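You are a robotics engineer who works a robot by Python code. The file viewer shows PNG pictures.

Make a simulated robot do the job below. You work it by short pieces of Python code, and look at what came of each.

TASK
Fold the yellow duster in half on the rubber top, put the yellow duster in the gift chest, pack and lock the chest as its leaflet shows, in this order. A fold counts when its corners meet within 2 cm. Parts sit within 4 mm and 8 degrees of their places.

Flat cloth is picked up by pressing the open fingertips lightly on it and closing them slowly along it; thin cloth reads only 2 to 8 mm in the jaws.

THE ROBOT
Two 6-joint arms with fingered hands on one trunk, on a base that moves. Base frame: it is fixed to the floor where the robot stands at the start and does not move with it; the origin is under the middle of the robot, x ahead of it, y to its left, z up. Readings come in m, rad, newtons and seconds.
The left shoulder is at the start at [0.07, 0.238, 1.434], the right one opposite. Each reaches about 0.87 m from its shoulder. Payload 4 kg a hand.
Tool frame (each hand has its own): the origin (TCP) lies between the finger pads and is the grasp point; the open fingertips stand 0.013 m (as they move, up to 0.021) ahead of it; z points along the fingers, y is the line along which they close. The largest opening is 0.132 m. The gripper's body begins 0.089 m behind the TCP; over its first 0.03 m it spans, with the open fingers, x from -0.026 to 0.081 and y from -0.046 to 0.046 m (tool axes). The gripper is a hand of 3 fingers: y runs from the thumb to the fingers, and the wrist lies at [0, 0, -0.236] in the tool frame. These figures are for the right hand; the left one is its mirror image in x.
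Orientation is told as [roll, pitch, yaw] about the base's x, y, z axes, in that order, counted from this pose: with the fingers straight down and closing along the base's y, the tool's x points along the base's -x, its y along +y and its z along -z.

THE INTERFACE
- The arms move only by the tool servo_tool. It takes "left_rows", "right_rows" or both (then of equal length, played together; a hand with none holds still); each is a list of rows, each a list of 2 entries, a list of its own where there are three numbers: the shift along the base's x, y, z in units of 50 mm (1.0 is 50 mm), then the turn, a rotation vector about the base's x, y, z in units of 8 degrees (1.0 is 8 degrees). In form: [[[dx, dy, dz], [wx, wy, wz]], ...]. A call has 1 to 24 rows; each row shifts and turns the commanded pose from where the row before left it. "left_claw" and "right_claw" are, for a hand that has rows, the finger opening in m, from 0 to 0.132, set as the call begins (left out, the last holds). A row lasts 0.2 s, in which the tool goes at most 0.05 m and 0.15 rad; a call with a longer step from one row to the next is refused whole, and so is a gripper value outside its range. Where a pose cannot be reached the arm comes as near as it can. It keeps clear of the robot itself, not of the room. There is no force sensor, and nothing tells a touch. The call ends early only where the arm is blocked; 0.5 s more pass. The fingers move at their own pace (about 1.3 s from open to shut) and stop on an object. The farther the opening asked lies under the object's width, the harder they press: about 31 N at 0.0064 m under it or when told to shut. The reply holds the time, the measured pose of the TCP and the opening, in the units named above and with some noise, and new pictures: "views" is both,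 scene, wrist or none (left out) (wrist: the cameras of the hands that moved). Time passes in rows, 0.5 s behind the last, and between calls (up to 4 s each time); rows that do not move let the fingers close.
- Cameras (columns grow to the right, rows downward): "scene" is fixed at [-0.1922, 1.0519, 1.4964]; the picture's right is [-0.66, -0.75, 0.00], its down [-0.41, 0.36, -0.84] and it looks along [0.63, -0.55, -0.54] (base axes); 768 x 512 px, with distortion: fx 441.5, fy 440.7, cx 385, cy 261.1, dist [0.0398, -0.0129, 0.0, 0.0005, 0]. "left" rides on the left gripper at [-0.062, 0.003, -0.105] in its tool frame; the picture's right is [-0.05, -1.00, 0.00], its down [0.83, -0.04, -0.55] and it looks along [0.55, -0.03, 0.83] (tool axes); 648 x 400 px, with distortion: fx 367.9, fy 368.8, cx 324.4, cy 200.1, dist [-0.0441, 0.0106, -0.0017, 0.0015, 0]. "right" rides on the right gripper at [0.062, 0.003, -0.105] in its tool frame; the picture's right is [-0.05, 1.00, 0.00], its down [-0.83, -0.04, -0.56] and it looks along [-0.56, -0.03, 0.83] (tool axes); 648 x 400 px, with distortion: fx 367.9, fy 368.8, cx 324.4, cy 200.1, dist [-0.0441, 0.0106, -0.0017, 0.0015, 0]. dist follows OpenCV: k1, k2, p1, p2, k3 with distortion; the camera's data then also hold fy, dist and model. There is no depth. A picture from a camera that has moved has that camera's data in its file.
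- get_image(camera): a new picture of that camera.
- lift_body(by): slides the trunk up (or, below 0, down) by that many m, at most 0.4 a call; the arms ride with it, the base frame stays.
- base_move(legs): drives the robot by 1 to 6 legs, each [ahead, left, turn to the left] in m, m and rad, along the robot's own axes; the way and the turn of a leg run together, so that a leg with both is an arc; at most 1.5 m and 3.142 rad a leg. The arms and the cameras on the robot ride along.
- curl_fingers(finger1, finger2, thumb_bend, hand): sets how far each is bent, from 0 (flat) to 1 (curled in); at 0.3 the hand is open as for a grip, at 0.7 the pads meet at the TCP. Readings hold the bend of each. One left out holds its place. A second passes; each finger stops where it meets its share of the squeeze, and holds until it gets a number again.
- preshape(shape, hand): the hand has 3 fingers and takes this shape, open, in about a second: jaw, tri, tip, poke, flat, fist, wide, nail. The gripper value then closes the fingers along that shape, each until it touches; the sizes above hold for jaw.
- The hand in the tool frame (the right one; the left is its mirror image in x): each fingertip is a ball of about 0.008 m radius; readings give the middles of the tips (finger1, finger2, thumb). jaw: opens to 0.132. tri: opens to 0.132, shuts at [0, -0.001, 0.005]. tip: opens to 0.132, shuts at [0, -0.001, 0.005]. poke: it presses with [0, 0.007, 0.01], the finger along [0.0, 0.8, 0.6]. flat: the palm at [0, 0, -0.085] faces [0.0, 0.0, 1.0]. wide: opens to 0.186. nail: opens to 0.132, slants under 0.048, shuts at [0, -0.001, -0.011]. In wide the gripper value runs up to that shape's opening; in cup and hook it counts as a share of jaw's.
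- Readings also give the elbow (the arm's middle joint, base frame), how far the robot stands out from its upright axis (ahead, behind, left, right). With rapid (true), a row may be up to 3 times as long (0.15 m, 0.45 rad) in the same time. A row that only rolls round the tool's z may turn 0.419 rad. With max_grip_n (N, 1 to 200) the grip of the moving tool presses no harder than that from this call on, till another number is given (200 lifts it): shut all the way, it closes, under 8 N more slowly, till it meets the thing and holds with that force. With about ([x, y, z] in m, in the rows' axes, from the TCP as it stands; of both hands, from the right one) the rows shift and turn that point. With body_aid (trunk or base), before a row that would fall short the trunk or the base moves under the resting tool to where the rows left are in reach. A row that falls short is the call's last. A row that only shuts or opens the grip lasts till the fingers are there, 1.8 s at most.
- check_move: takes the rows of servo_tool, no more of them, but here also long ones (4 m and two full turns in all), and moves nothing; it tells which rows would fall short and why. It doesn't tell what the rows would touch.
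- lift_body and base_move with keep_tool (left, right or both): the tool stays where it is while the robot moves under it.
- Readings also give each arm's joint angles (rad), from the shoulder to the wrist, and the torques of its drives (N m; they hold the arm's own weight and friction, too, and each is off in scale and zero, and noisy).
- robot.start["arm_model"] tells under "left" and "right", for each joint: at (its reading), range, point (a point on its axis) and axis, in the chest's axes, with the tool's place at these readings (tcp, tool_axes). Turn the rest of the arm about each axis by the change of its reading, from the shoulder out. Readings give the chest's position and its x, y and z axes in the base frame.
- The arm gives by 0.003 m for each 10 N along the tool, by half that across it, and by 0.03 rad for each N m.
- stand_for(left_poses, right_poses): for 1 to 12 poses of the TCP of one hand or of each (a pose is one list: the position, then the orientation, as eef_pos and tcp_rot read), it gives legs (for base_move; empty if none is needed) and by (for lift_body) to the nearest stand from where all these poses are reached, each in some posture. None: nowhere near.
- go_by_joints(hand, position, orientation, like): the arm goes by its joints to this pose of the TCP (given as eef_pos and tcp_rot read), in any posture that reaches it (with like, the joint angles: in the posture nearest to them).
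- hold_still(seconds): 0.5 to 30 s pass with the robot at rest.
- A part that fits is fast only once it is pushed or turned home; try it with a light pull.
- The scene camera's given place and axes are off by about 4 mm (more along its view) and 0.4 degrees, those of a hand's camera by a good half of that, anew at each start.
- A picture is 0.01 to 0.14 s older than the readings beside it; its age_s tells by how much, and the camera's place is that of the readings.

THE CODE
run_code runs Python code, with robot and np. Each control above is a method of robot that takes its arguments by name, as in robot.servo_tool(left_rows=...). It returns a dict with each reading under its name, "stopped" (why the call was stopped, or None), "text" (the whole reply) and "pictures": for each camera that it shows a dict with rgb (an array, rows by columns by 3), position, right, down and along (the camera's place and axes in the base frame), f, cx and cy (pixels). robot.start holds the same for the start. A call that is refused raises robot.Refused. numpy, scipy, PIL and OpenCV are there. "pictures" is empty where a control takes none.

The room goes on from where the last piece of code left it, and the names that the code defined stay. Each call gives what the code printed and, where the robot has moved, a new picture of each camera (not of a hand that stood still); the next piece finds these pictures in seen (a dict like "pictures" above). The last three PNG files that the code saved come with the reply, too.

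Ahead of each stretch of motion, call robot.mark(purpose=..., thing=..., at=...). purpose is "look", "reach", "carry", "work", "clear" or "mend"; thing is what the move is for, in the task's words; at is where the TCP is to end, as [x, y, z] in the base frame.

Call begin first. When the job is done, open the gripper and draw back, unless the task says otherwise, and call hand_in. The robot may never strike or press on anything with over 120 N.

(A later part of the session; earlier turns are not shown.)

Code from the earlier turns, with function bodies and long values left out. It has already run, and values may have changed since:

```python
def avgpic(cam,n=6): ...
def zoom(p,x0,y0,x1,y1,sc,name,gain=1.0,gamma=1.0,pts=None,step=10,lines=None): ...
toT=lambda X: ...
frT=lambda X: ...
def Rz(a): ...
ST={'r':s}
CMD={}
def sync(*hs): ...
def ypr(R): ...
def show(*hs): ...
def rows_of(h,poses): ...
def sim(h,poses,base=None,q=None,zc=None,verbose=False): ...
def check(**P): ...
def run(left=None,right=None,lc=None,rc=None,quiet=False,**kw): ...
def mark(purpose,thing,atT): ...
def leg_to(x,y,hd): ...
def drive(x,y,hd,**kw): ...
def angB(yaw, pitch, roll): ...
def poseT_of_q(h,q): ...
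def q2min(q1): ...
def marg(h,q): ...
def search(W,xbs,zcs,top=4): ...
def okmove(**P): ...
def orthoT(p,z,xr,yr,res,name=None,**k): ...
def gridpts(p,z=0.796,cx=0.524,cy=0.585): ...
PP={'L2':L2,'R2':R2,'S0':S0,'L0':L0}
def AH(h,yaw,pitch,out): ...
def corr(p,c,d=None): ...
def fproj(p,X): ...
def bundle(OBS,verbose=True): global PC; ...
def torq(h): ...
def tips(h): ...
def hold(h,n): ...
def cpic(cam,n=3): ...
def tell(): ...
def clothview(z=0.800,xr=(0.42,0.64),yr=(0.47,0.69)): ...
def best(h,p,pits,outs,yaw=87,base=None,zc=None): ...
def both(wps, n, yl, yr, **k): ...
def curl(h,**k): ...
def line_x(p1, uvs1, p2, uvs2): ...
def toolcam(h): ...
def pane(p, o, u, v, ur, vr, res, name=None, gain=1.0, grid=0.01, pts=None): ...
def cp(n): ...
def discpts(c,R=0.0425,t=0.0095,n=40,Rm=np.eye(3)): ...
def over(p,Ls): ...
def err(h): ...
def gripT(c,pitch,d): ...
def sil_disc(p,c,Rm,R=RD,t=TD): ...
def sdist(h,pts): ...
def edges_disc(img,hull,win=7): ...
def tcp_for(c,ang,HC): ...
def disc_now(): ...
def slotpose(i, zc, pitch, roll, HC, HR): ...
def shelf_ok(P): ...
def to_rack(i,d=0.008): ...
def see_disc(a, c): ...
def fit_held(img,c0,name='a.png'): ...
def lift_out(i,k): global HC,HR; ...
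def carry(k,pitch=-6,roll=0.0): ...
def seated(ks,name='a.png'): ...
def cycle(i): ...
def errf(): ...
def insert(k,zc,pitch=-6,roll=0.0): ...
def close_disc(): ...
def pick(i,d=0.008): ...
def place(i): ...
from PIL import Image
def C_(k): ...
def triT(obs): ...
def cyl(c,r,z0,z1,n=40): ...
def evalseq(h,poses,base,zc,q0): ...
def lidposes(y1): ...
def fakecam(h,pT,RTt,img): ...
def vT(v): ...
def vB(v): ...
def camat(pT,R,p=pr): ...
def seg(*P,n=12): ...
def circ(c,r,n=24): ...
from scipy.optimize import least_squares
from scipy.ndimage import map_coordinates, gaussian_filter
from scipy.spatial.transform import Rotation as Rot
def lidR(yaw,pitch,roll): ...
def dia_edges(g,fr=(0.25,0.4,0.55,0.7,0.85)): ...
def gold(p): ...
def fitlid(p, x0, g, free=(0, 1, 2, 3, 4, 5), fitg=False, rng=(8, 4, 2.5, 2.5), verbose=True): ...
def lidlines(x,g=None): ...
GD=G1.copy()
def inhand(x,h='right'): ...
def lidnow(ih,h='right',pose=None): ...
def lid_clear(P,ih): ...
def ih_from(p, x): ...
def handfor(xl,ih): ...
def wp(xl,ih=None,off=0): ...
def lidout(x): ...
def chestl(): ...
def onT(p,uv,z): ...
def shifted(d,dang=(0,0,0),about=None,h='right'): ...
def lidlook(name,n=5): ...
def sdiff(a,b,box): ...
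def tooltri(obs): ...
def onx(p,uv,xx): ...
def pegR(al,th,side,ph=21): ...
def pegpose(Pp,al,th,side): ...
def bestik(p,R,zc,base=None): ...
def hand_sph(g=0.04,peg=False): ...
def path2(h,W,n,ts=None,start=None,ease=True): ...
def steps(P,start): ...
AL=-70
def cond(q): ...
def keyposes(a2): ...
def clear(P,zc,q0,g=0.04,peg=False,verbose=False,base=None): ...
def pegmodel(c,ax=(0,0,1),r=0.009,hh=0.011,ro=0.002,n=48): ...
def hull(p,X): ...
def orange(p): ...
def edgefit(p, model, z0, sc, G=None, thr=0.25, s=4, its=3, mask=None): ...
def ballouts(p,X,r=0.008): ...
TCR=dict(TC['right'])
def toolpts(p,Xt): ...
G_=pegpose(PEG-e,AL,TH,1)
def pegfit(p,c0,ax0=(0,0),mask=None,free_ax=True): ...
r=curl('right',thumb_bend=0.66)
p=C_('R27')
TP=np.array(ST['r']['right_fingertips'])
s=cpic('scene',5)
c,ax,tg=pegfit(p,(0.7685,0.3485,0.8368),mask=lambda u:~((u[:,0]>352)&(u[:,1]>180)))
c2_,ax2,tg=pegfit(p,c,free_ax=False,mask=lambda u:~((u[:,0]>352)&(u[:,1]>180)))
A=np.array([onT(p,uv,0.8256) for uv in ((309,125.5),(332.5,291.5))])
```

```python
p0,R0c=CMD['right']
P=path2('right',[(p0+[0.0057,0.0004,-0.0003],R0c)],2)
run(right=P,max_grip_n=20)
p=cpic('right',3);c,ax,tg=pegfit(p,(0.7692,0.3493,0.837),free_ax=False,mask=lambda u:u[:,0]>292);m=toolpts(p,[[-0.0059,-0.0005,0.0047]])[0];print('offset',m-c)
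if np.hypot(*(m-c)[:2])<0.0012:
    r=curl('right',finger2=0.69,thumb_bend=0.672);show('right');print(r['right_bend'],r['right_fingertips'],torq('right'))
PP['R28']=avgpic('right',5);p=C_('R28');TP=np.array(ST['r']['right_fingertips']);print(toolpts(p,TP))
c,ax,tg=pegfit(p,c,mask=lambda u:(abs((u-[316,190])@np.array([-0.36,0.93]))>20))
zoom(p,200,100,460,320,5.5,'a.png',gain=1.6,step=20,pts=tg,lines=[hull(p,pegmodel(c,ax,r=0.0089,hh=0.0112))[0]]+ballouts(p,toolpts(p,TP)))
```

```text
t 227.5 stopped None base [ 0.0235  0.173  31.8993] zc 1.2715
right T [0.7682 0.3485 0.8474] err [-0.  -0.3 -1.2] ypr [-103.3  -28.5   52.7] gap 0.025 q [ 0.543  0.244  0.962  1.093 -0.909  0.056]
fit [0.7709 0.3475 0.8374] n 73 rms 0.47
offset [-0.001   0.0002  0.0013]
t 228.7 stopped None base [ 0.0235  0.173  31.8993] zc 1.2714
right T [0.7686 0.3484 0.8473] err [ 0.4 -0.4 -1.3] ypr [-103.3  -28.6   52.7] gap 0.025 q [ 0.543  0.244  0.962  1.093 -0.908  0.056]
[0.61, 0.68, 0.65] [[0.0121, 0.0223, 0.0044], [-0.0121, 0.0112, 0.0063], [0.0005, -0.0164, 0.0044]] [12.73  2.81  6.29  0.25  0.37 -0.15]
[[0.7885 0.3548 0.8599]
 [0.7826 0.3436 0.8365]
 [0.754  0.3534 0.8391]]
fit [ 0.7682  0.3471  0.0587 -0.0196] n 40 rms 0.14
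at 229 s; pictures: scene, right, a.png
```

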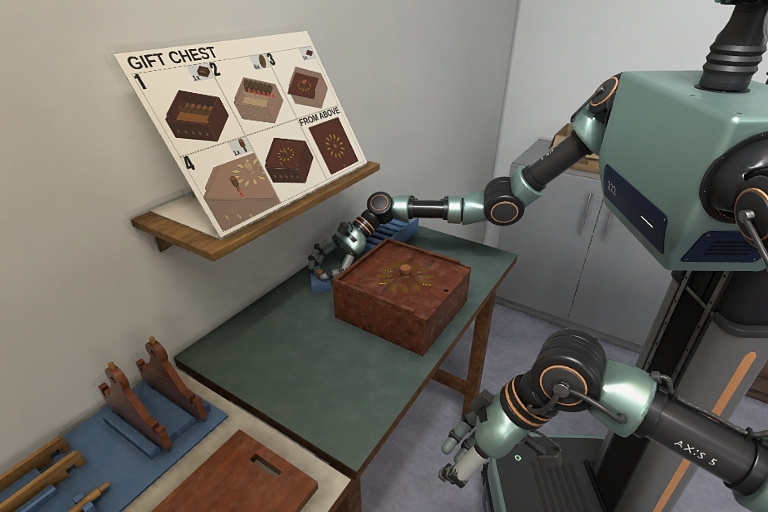

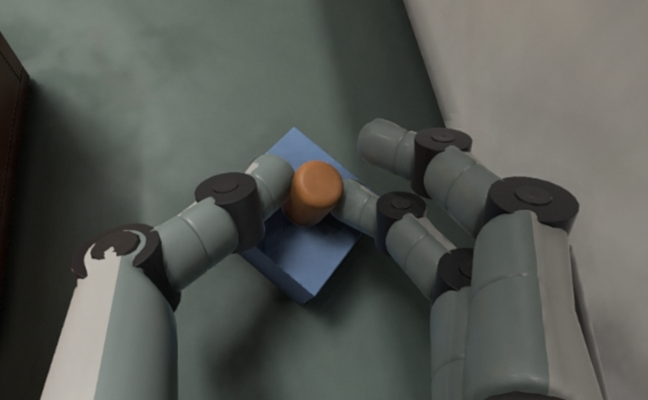

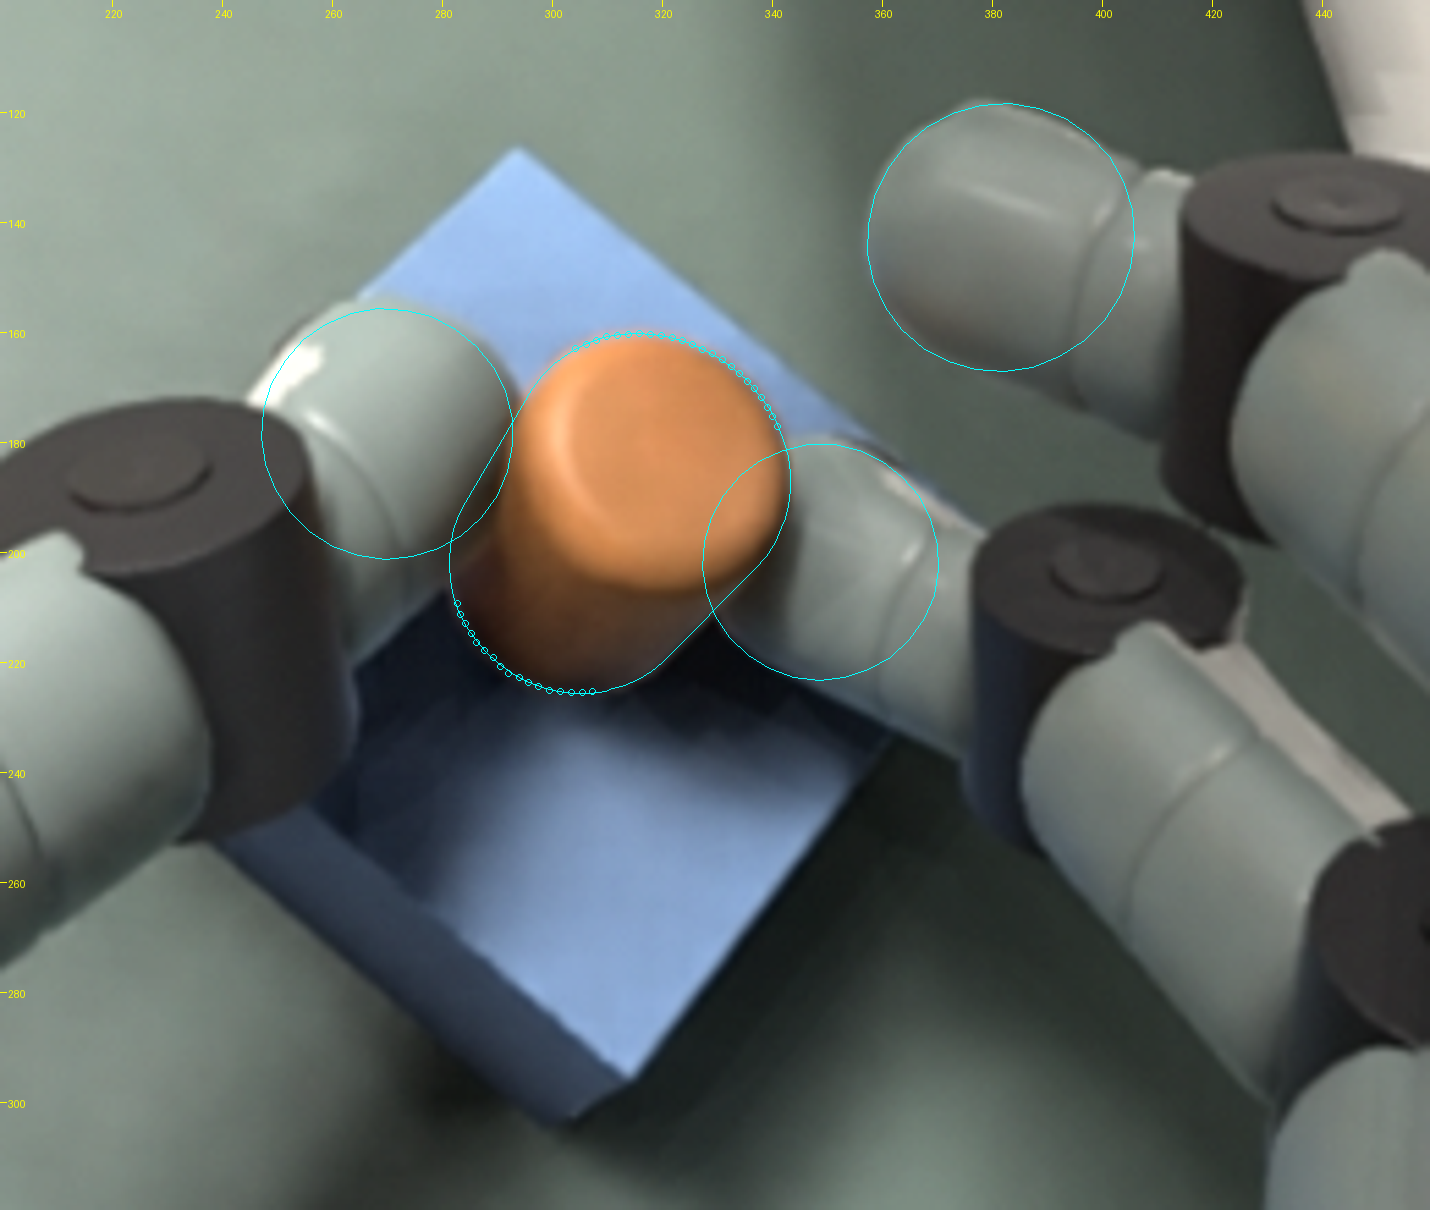

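```python
for z in (0.8255,0.8265,0.828):
    A=np.array([onT(p,uv,z) for uv in ((293.5,125.8),(314,296))]);print(z,np.round(A,4).tolist(),A.mean(0),np.linalg.norm(A[0]-A[1]),'bottom',onT(p,(301,305),z-0.028))
p27=C_('R27');print('R27 bottom',onT(p27,(316,301.5),0.7976),onT(p27,(332.5,291.5),0.8256))
print('peg base',c-0.011*ax,'tip',c-0.033*ax)
s=cpic('scene',6);zoom(s,295,245,355,305,15,'b.png',gain=1.7,step=10)
```

```text
0.8255 [[0.7695, 0.3837, 0.8255], [0.7665, 0.3126, 0.8255]] [0.768  0.3482 0.8255] 0.07119492763699621 bottom [0.7676 0.3125 0.7975]
0.8265 [[0.7692, 0.3831, 0.8265], [0.7662, 0.3125, 0.8265]] [0.7677 0.3478 0.8265] 0.07065208406710496 bottom [0.7673 0.3124 0.7985]
0.828 [[0.7688, 0.3821, 0.828], [0.7658, 0.3123, 0.828]] [0.7673 0.3472 0.828 ] 0.06983781871226828 bottom [0.767  0.3123 0.8   ]
R27 bottom [0.7679 0.3142 0.7976] [0.7671 0.3145 0.8256]
peg base [0.7676 0.3473 0.8264] tip [0.7663 0.3478 0.8044]
at 229 s; pictures: b.png
```

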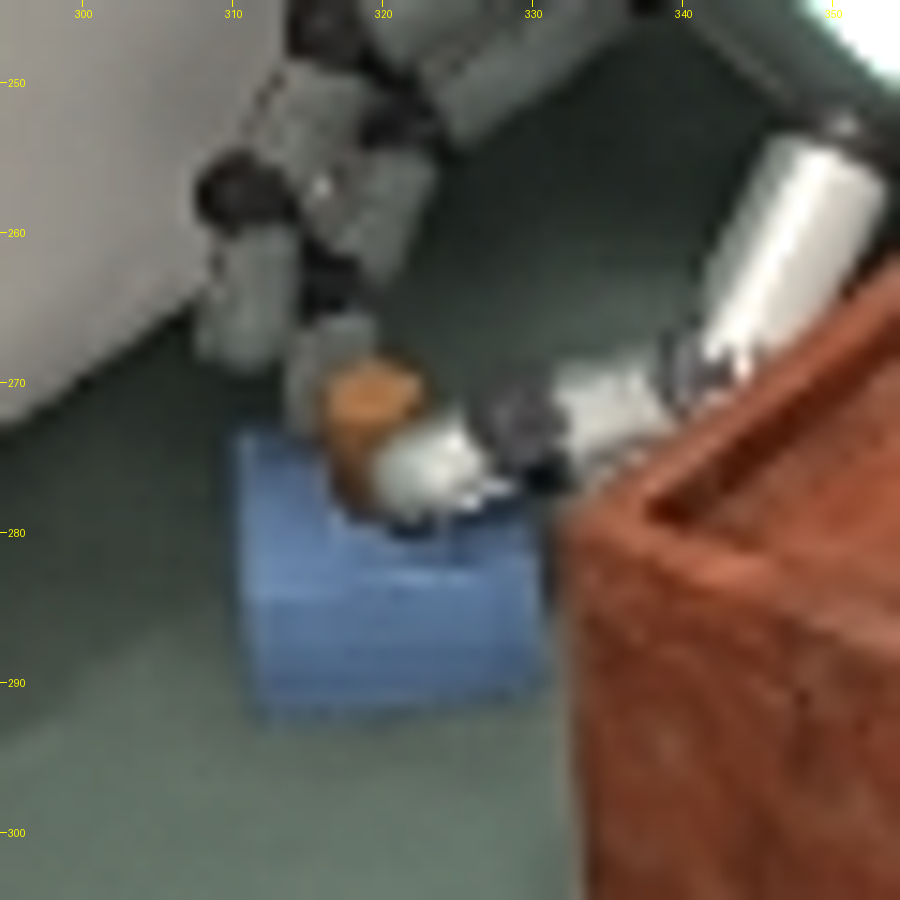

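```python
def to_tool(p,X):
    Rc=np.array([vT(p[k]) for k in ('right','down','along')]);Tc=np.array([TCR[k] for k in ('right','down','along')]);return TCR['position']+(np.array(X)-toT(p['position']))@Rc.T@Tc
axn=ax/np.linalg.norm(ax);PC_=to_tool(p,c);PA_=to_tool(p,c+axn)-PC_;print(PC_,PA_)
w=np.cross(axn,[0,0,1]);Rf=Rot.from_rotvec(w).as_matrix()
p0,R0c=CMD['right'];piv=p0+R0c@(PC_-0.011*PA_)
p1=piv+Rf@(p0-piv)+[0.0001,0.0004,0];R1=Rf@R0c
P=path2('right',[(p1+[0,0,0.011],R1),(p1+[0,0,0.032],R1)],5,ts=[0.4,1.0])
qR=np.array(ST['r']['right_joint angles']);clear(P,1.271,qR,g=0.02)
mark('carry','peg',(0.424,0.31,0.955))
run(right=P)
PP['R29']=avgpic('right',6);p=C_('R29');TP=np.array(ST['r']['right_fingertips']);print(TP)
c0=toolpts(p,[PC_])[0];a0=toolpts(p,[PC_+PA_])[0]-c0
c,ax,tg=pegfit(p,c0,a0[:2]/a0[2],mask=lambda u:(abs((u-[316,190])@np.array([-0.36,0.93]))>20)&((u[:,1]<215)|(u[:,0]<290)))
zoom(p,230,130,400,290,8,'a.png',gain=2.0,step=10,lines=[hull(p,pegmodel(c,ax,r=0.0089,hh=0.0112))[0]])
s=cpic('scene',8);zoom(s,295,240,355,300,15,'b.png',gain=1.7,step=10)
```

```text
[-0.0069 -0.0026  0.0045] [ 0.7664  0.3596 -0.5323]
margin (0.47, 0) {'chest': (0.026, 0, 22), 'brk': (0.042, 4, 19), 'table': (0.037, 0, 10)} q [ 0.51  0.26  1.1   1.02 -0.93  0.14]
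t 230.0 stopped None base [ 0.0235  0.173  31.8993] zc 1.2714
right T [0.767  0.3486 0.8791] err [-0.2 -1.  -1.5] ypr [-102.8  -31.4   51.7] gap 0.025 q [ 0.503  0.251  1.124  1.005 -0.935  0.152]
[[ 0.0121  0.0223  0.0044]
 [-0.0121  0.0112  0.0063]
 [ 0.0005 -0.0164  0.0044]]
fit [0.7663 0.3467 0.025  0.0094] n 27 rms 0.14
at 230 s; pictures: scene, right, a.png, b.png
```

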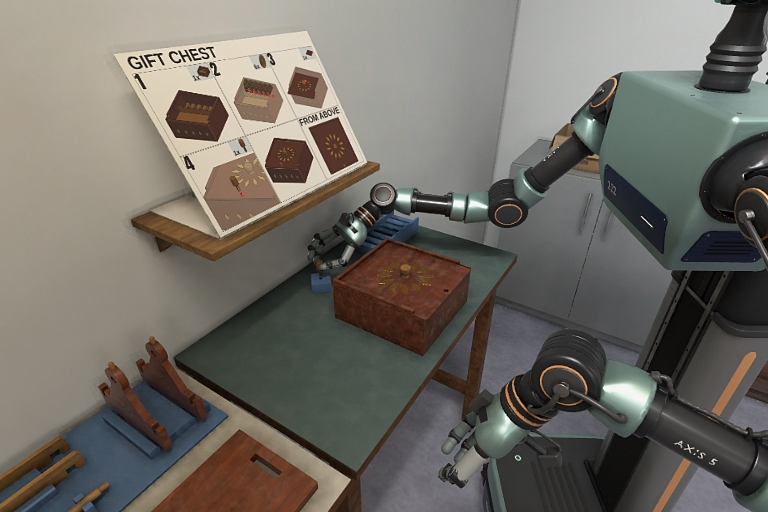

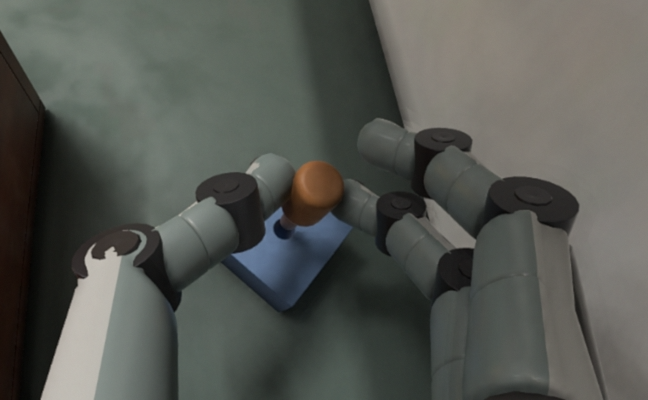

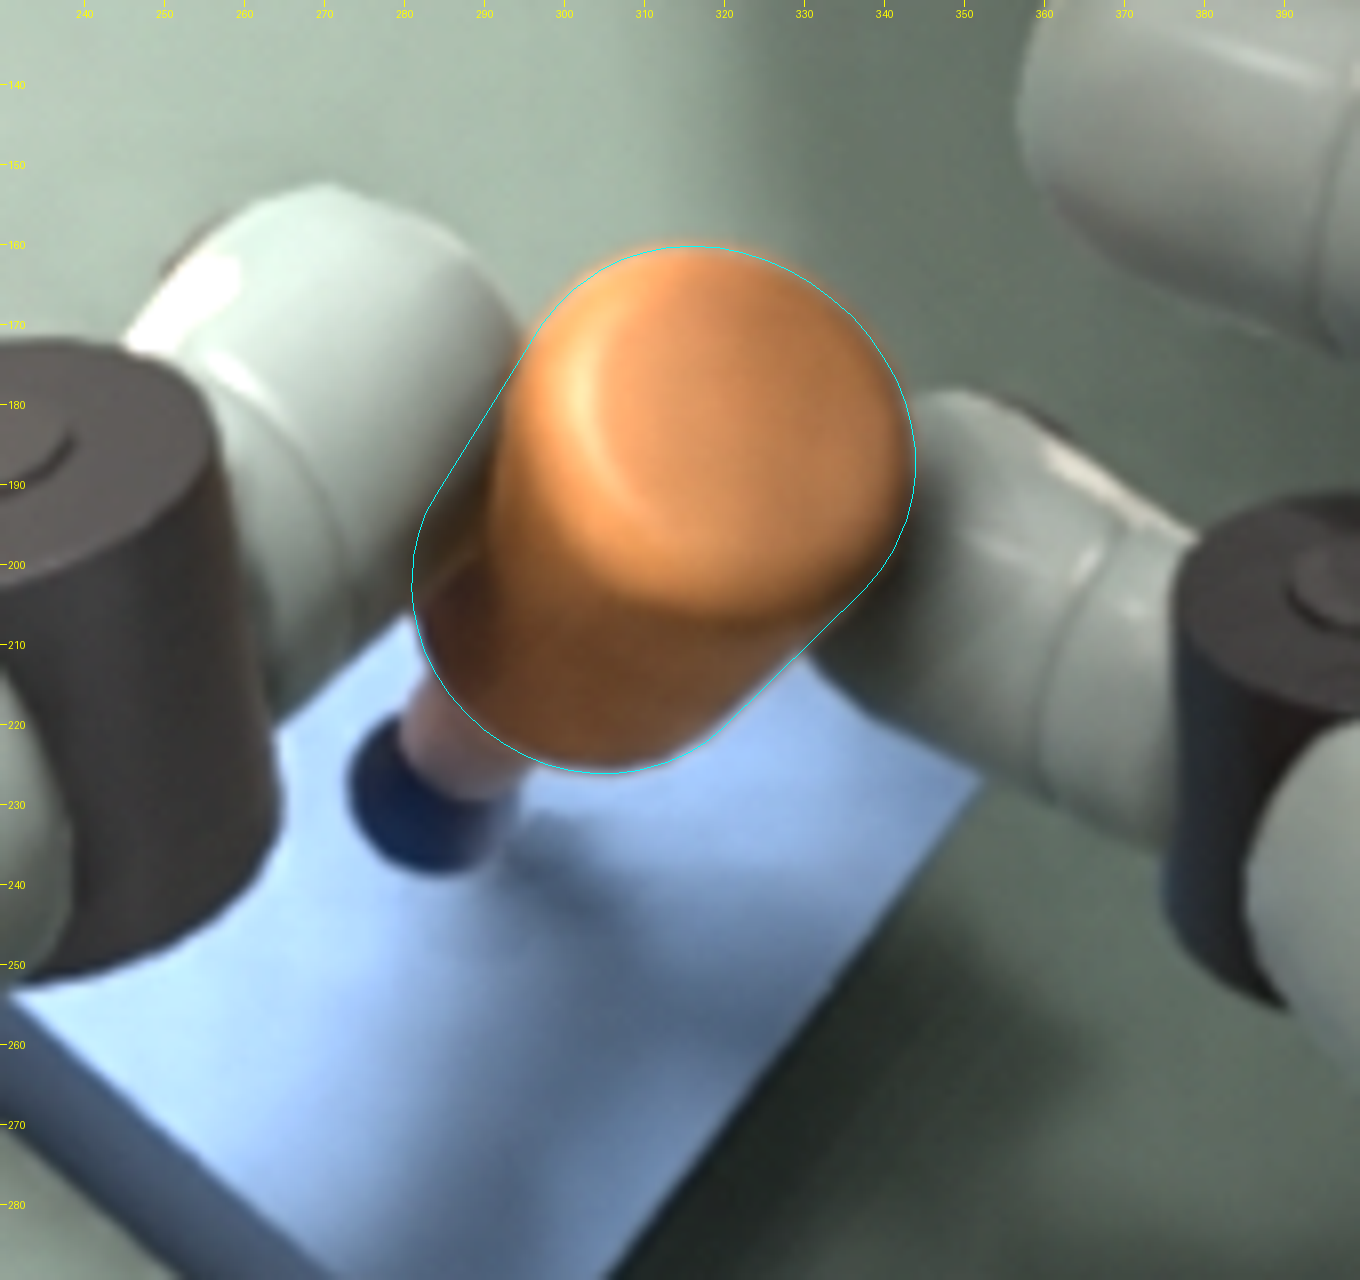

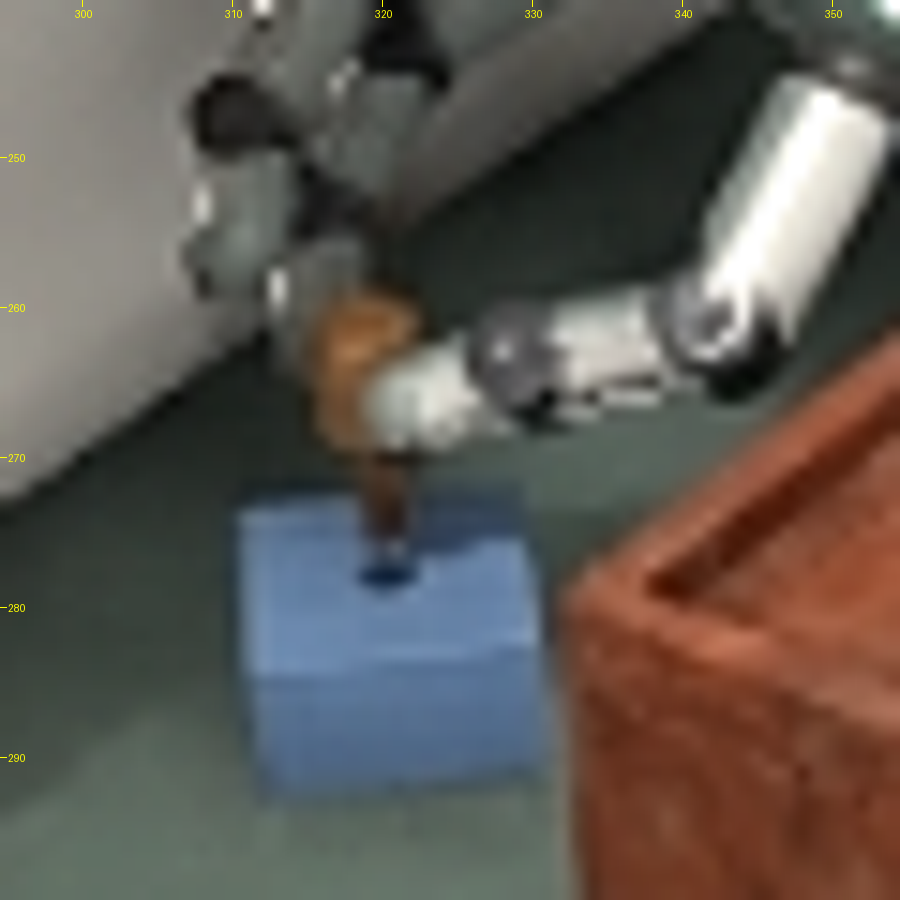

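```python
def pinmodel(c,ax,L,r=0.004,n=40):
    ax=np.array(ax,float);ax/=np.linalg.norm(ax);u=np.cross(ax,[1,0,0]);u/=np.linalg.norm(u);v=np.cross(ax,u);a=np.linspace(0,2*np.pi,n,endpoint=False);ring=r*(np.outer(np.cos(a),u)+np.outer(np.sin(a),v))
    return np.r_[c-0.0112*ax+ring,c-(0.0112+L)*ax+ring]
pts=np.array([(279.6,220),(279.9,223),(281.2,225.5),(283.3,227.6),(286,229),(289,229.5),(292,228.8),(294.5,227),(280.6,217)])
def f(z):
    U,E=hull(p,pinmodel(c,(z[0],z[1],1),z[2],z[3]));return np.r_[(pts@E[:,:2].T+E[:,2]).max(1),(z[:2]-ax[:2])/0.03*0.3]
R_=least_squares(f,(ax[0],ax[1],0.022,0.004),x_scale=[0.05,0.05,1e-3,1e-3]);print(R_.x,np.round(R_.fun,2))
a_=np.r_[R_.x[:2],1];PP['S29']=avgpic('scene',10);s=C_('S29')
hole=onT(p,(283.9,228.3),0.8265);print('holder hole',hole,fproj(s,frT(hole)[None]),'dia',np.linalg.norm(onT(p,(273,227),0.8265)-onT(p,(294.7,229.5),0.8265)))
zoom(s,308,252,332,284,28,'b.png',gain=2.0,step=2,lines=[hull(s,pinmodel(c,a_,R_.x[2]))[0],hull(s,pegmodel(c,a_))[0],fproj(s,circ(hole,0.005))])
zoom(p,265,205,305,245,22,'a.png',gain=2.0,step=5,pts=pts,lines=[hull(p,pinmodel(c,a_,R_.x[2],R_.x[3]))[0]])
W=Image.new('RGB',(1570,900));W.paste(Image.open('a.png'),(0,0));W.paste(Image.open('b.png'),(890,0));W.save('t.png')
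```

```text
[ 0.038  -0.004   0.0198  0.0038] [ 0.07  0.09  0.01 -0.05 -0.06 -0.01 -0.01  0.03 -0.08  0.13 -0.13]
holder hole [0.766  0.3472 0.8265] [[321.2835 278.2466]] dia 0.010325940526438933
at 230 s; pictures: b.png, a.png, t.png
```

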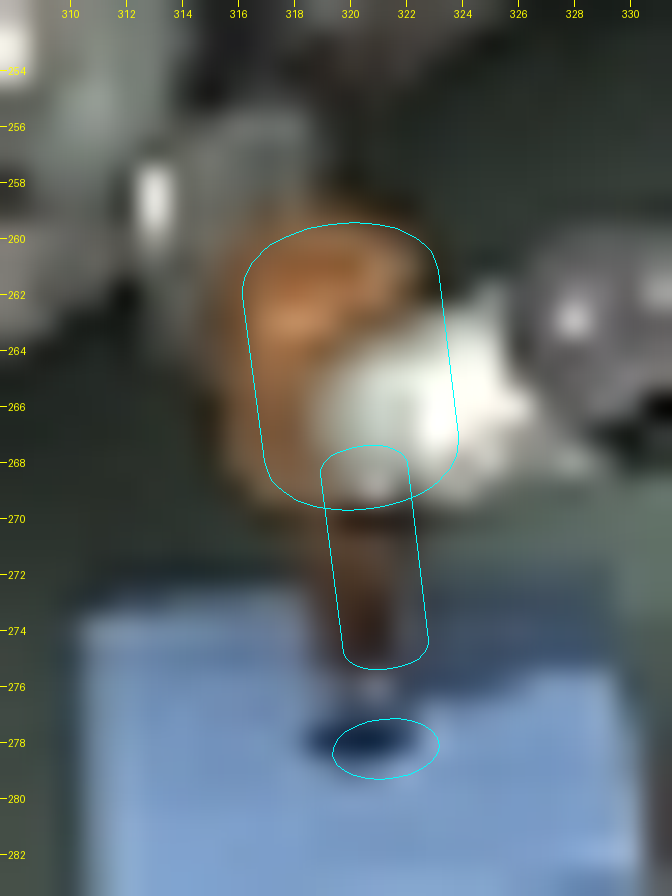

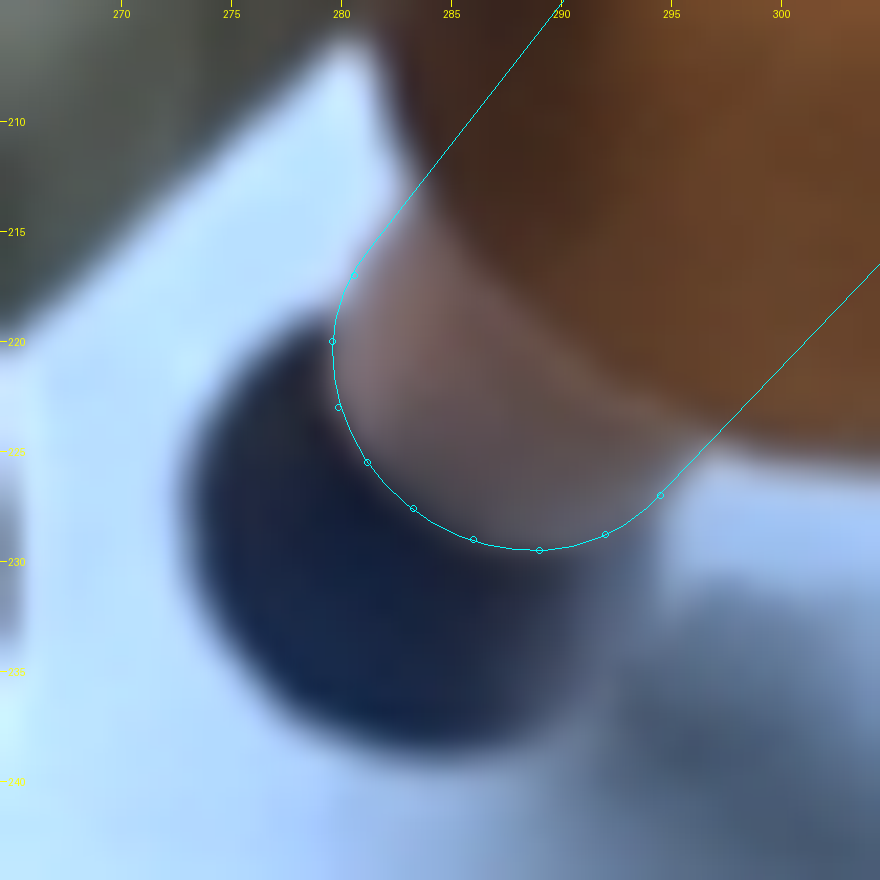

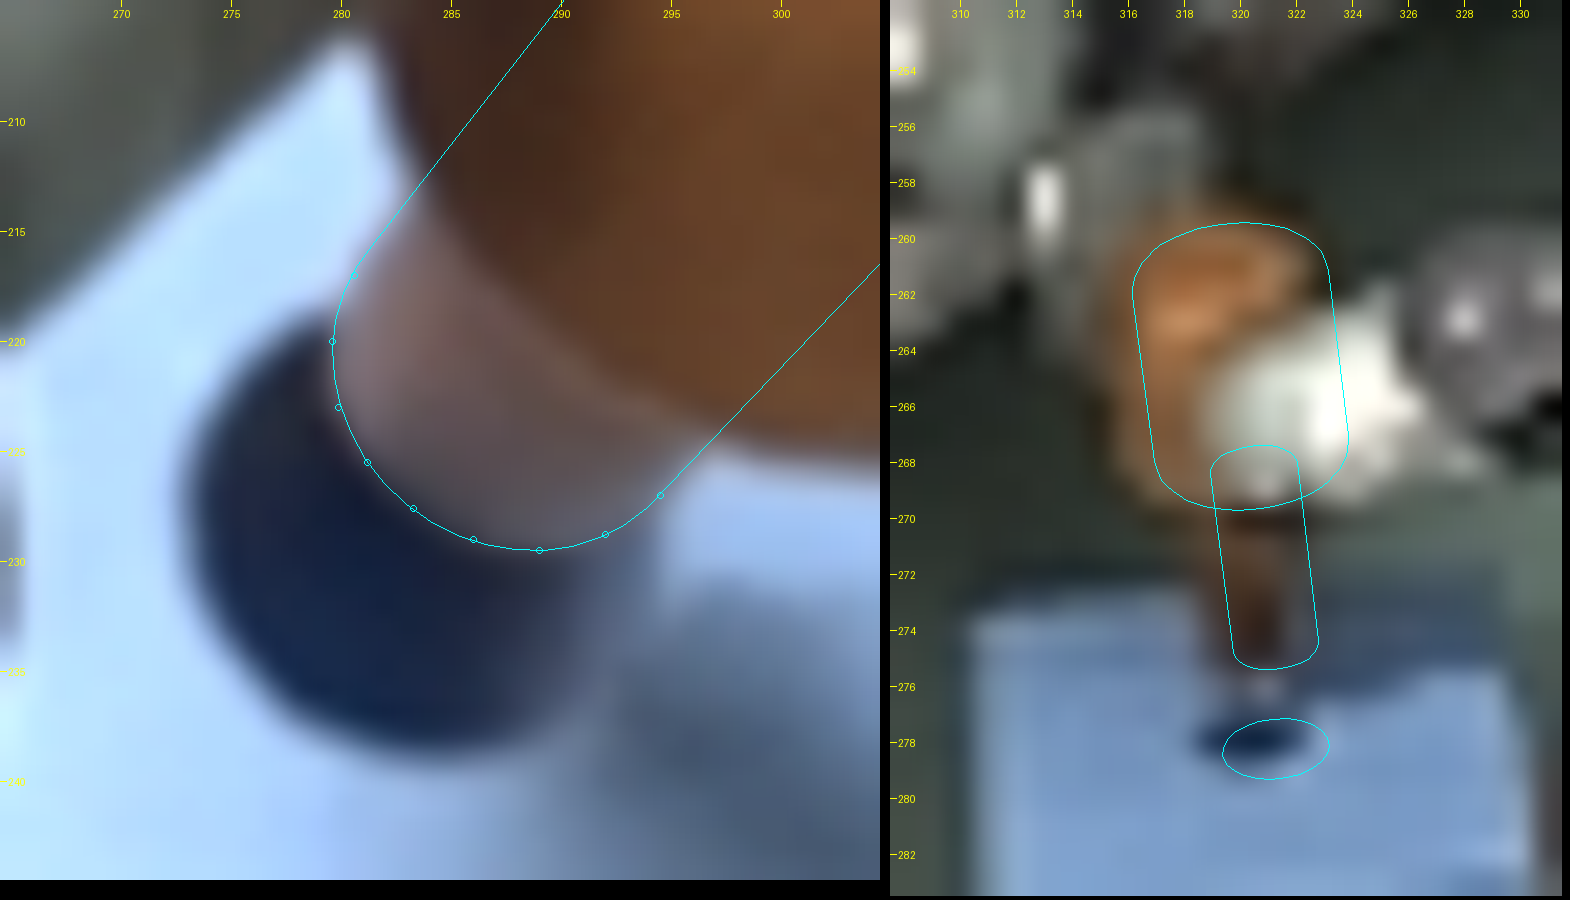

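```python
a_=np.array([0.034,0.0,1]);a_/=np.linalg.norm(a_)
PC_=to_tool(p,c);PA_=to_tool(p,c+a_)-PC_;print(PC_,PA_)
Rm_=toolpts(p,np.eye(3))-toolpts(p,[[0,0,0]]);Rm_=Rm_.T;U_,_,V_=np.linalg.svd(Rm_);Rm_=U_@V_
Rerr=Rm_@CMD['right'][1].T;print('rot err',np.degrees(Rot.from_matrix(Rerr).as_rotvec()))
RUP=Rot.from_rotvec(np.cross(a_,[0,0,1])).as_matrix()@CMD['right'][1]
def hp(cc,al):
    R=Rz(np.radians(AL-al))@RUP;return np.array(cc)-R@PC_+[0.0005,0.001,0.0015],R
HOLE=np.array([0.4257,0.3115,0.9015])
P4=path2('right',[hp((0.757,0.305,0.893),AL),hp((0.722,0.243,0.936),-68),hp((0.655,0.21,0.962),-68),hp((0.53,0.235,0.968),-86),hp((0.4257,0.3115,0.956),-108)],19)
qR=np.array(ST['r']['right_joint angles']);print(steps(P4,CMD['right']));q_=clear(P4,1.271,qR,g=0.025,peg=True);clear([hp((0.4257,0.3115,0.9127),-108)],1.271,q_,g=0.02)
print(np.round([pp+R@(PC_-0.035*PA_) for pp,R in P4],3)[3:9])
ok=okmove(right=P4);print(ok)
```

```text
[-0.007  -0.0025  0.0044] [ 0.7615  0.3894 -0.5182]
rot err [-0.0572  0.2006 -0.0516]
(np.float64(0.028), 0.086)
margin (0.28, 15) {'chest': (0.011, 18, 23), 'knob': (0.043, 14, 23), 'shelf': (0.026, 5, 19), 'brk': (0.038, 1, 19), 'table': (0.044, 0, 23)} q [-0.11  0.33  2.2   1.22 -1.44  0.2 ]
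margin (0.41, 0) {'chest': (-0.002, 0, 10), 'knob': (0.035, 0, 7)} q [-0.16  0.28  2.1   1.19 -1.4   0.07]
[[0.742 0.27  0.883]
 [0.729 0.251 0.897]
 [0.713 0.236 0.908]
 [0.691 0.222 0.919]
 [0.667 0.212 0.927]
 [0.642 0.212 0.93 ]]
True
at 230 s; pictures: scene
```

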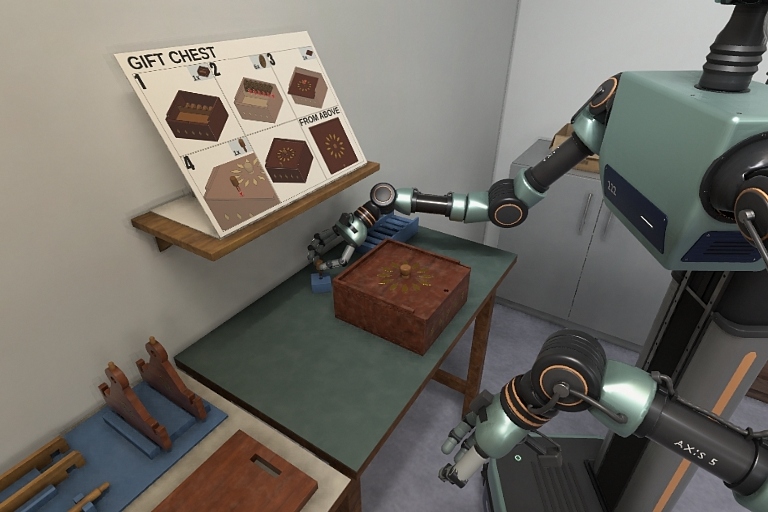

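```python
clear(P4[:9],1.271,qR,g=0.02,peg=True)
run(right=P4)
PP['R30']=avgpic('right',8);p=C_('R30');print(ST['r']['right_fingertips'])
def pegnow(p):
    c=toolpts(p,[PC_])[0];return c,toolpts(p,[PC_+PA_])[0]-c
c,a=pegnow(p);print(c,a)
zoom(p,230,130,400,290,8,'a.png',gain=1.6,step=10,lines=[hull(p,pegmodel(c,a,r=0.0089,hh=0.0112))[0],hull(p,pinmodel(c,a,0.02,0.0038))[0],fproj(p,circ(HOLE,0.0052))])
PP['S30']=avgpic('scene',8);s=C_('S30');zoom(s,420,245,480,305,15,'b.png',gain=1.5,step=10)
```

```text
margin (0.5, 8) {'chest': (0.018, 8, 23), 'shelf': (0.026, 5, 19), 'brk': (0.038, 1, 19), 'table': (0.044, 0, 23)} q [-0.15  0.91  2.01  1.22 -0.71  0.74]
t 234.3 stopped None base [ 0.0235  0.173  31.8993] zc 1.2711
right T [0.4249 0.312  0.9655] err [-0.2 -0.3 -0.6] ypr [-35.8  22.7  55.9] gap 0.0249 q [-0.108  0.297  2.204  1.196 -1.456  0.199]
[[0.0115, 0.0229, 0.0046], [-0.0121, 0.0112, 0.0063], [0.0005, -0.0164, 0.0044]]
[0.4242 0.3131 0.9547] [-0.0051 -0.0006  1.    ]
at 234 s; pictures: scene, right, a.png, b.png
```

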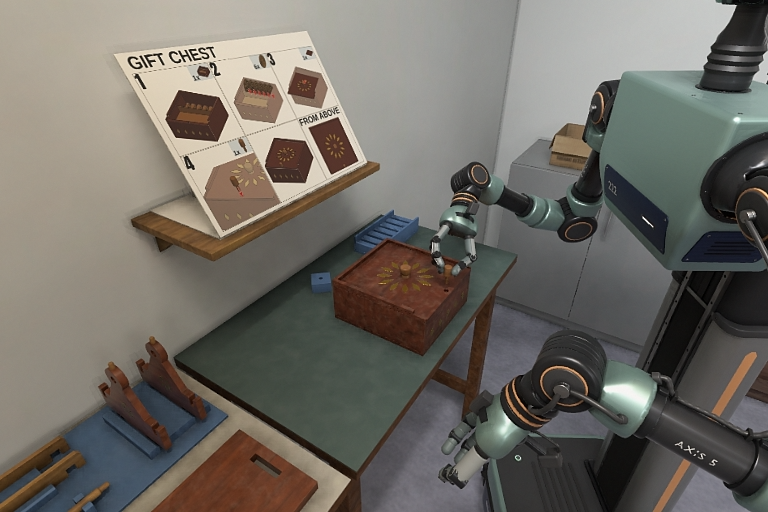

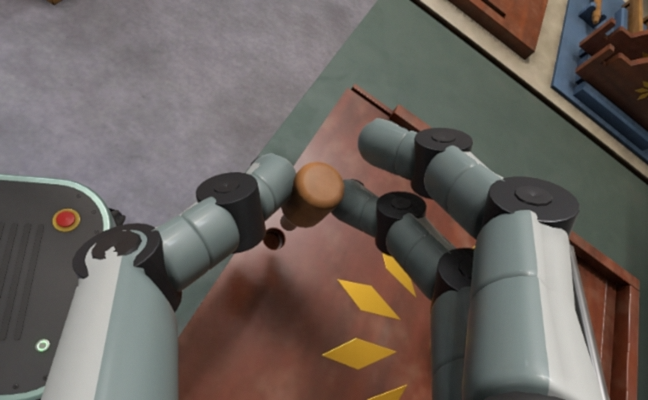

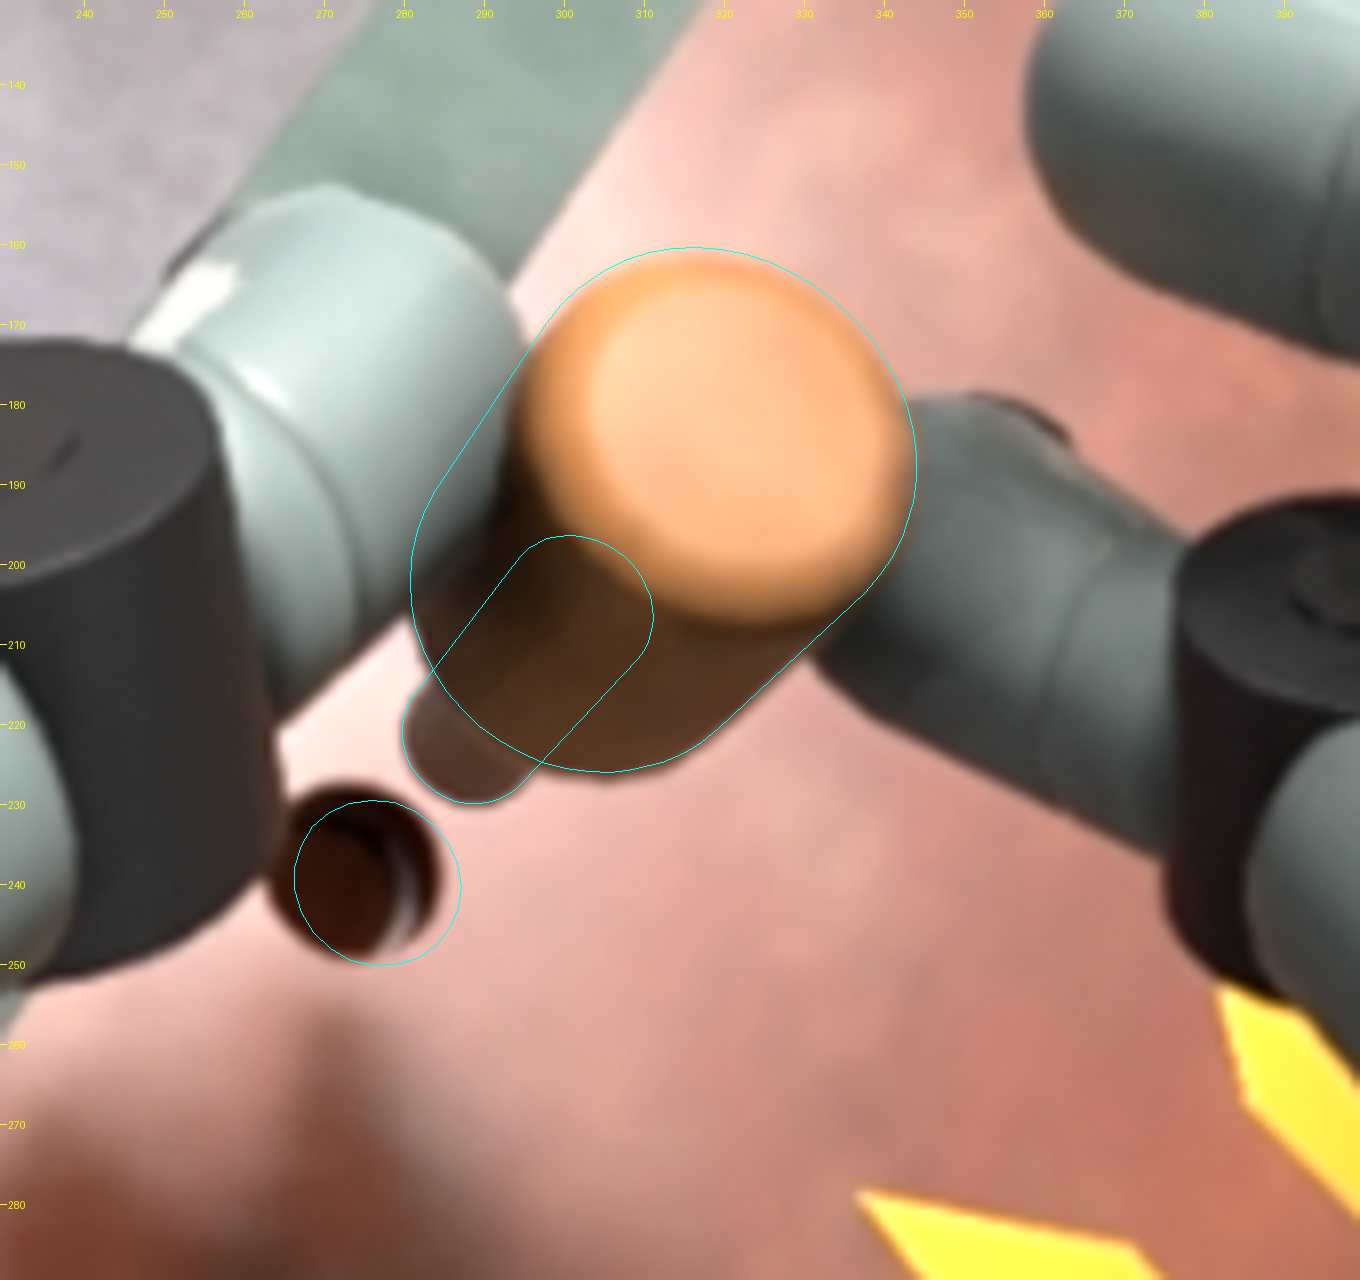

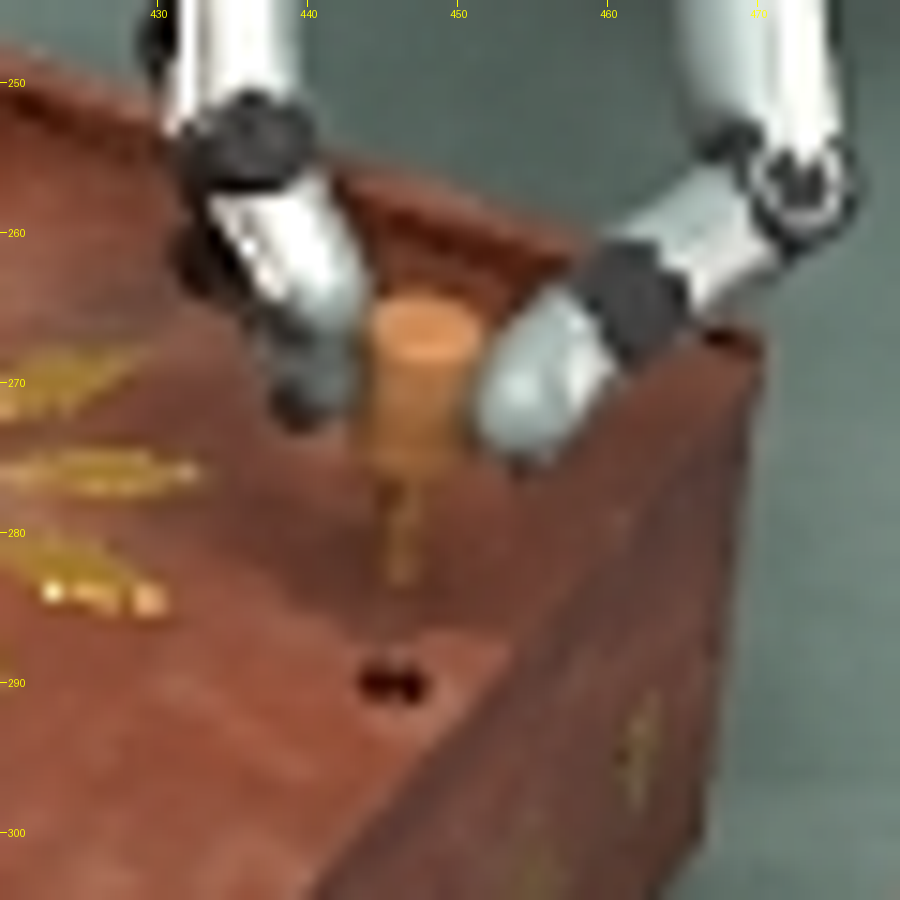

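```python
xl,_=fitlid(p,(0.5315,0.3119,0.9015,0,0,0),GD,free=(0,1,2,3))
zl=xl[2]-0.0004
print('lid hole by diamonds',xl[:3]+lidR(*xl[3:])@np.array([-0.107,0,0]))
def circfit(p,pts,z,r=None):
    X=np.array([onT(p,uv,z)[:2] for uv in pts]);f=lambda q:np.linalg.norm(X-q[:2],axis=1)-(q[2] if r is None else r)
    R_=least_squares(f,np.r_[X.mean(0),0.005],x_scale=1e-3);return R_.x,np.round(R_.fun*1000,2)
G=gaussian_filter(p['rgb'].astype(float)[...,0],0.4);pts=[]
for t in np.radians(np.arange(-130,150,15)):
    d=np.arange(8,15,0.1);v=map_coordinates(G,[238.7+d*np.sin(t),273.7+d*np.cos(t)],order=1);j=np.argmax(v>(v[-1]+v.min())/2) if v[0]<(v[-1]+v.min())/2 else len(v)-np.argmax(v[::-1]<(v[-1]+v.min())/2);pts.append((273.7+d[j]*np.cos(t),238.7+d[j]*np.sin(t)))
hl,res=circfit(p,pts,zl);print('lid hole',hl,res)
zoom(p,255,210,300,255,22,'a.png',gain=4.0,gamma=0.7,step=5,lines=[fproj(p,circ((hl[0],hl[1],zl),hl[2])),fproj(p,circ((hl[0],hl[1],zl-0.006),hl[2])),fproj(p,circ((hl[0],hl[1],zl-0.0068),0.0045))])
zoom(p,255,210,300,255,22,'b.png',gain=4.0,gamma=0.7,step=5)
W=Image.new('RGB',(1980,990));W.paste(Image.open('a.png'),(0,0));W.paste(Image.open('b.png'),(990,0));W.save('t.png')
print('pin end',c-0.0312*a)
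```

```text
lid [0.5314 0.3115 0.9007] [-0.12  0.    0.  ] g [0.0302 0.0522 0.0703 0.007 ] n 51 rms 0.25
lid hole by diamonds [0.4244 0.3117 0.9007]
lid hole [0.4242 0.3118 0.0054] [-0.39  0.18  0.14  0.12  0.09 -0.23 -0.17  0.07  0.03  0.03  0.1   0.19  0.08 -0.49 -0.06  0.02  0.08  0.09  0.12]
pin end [0.4243 0.3131 0.9235]
at 234 s; pictures: a.png, b.png, t.png
```

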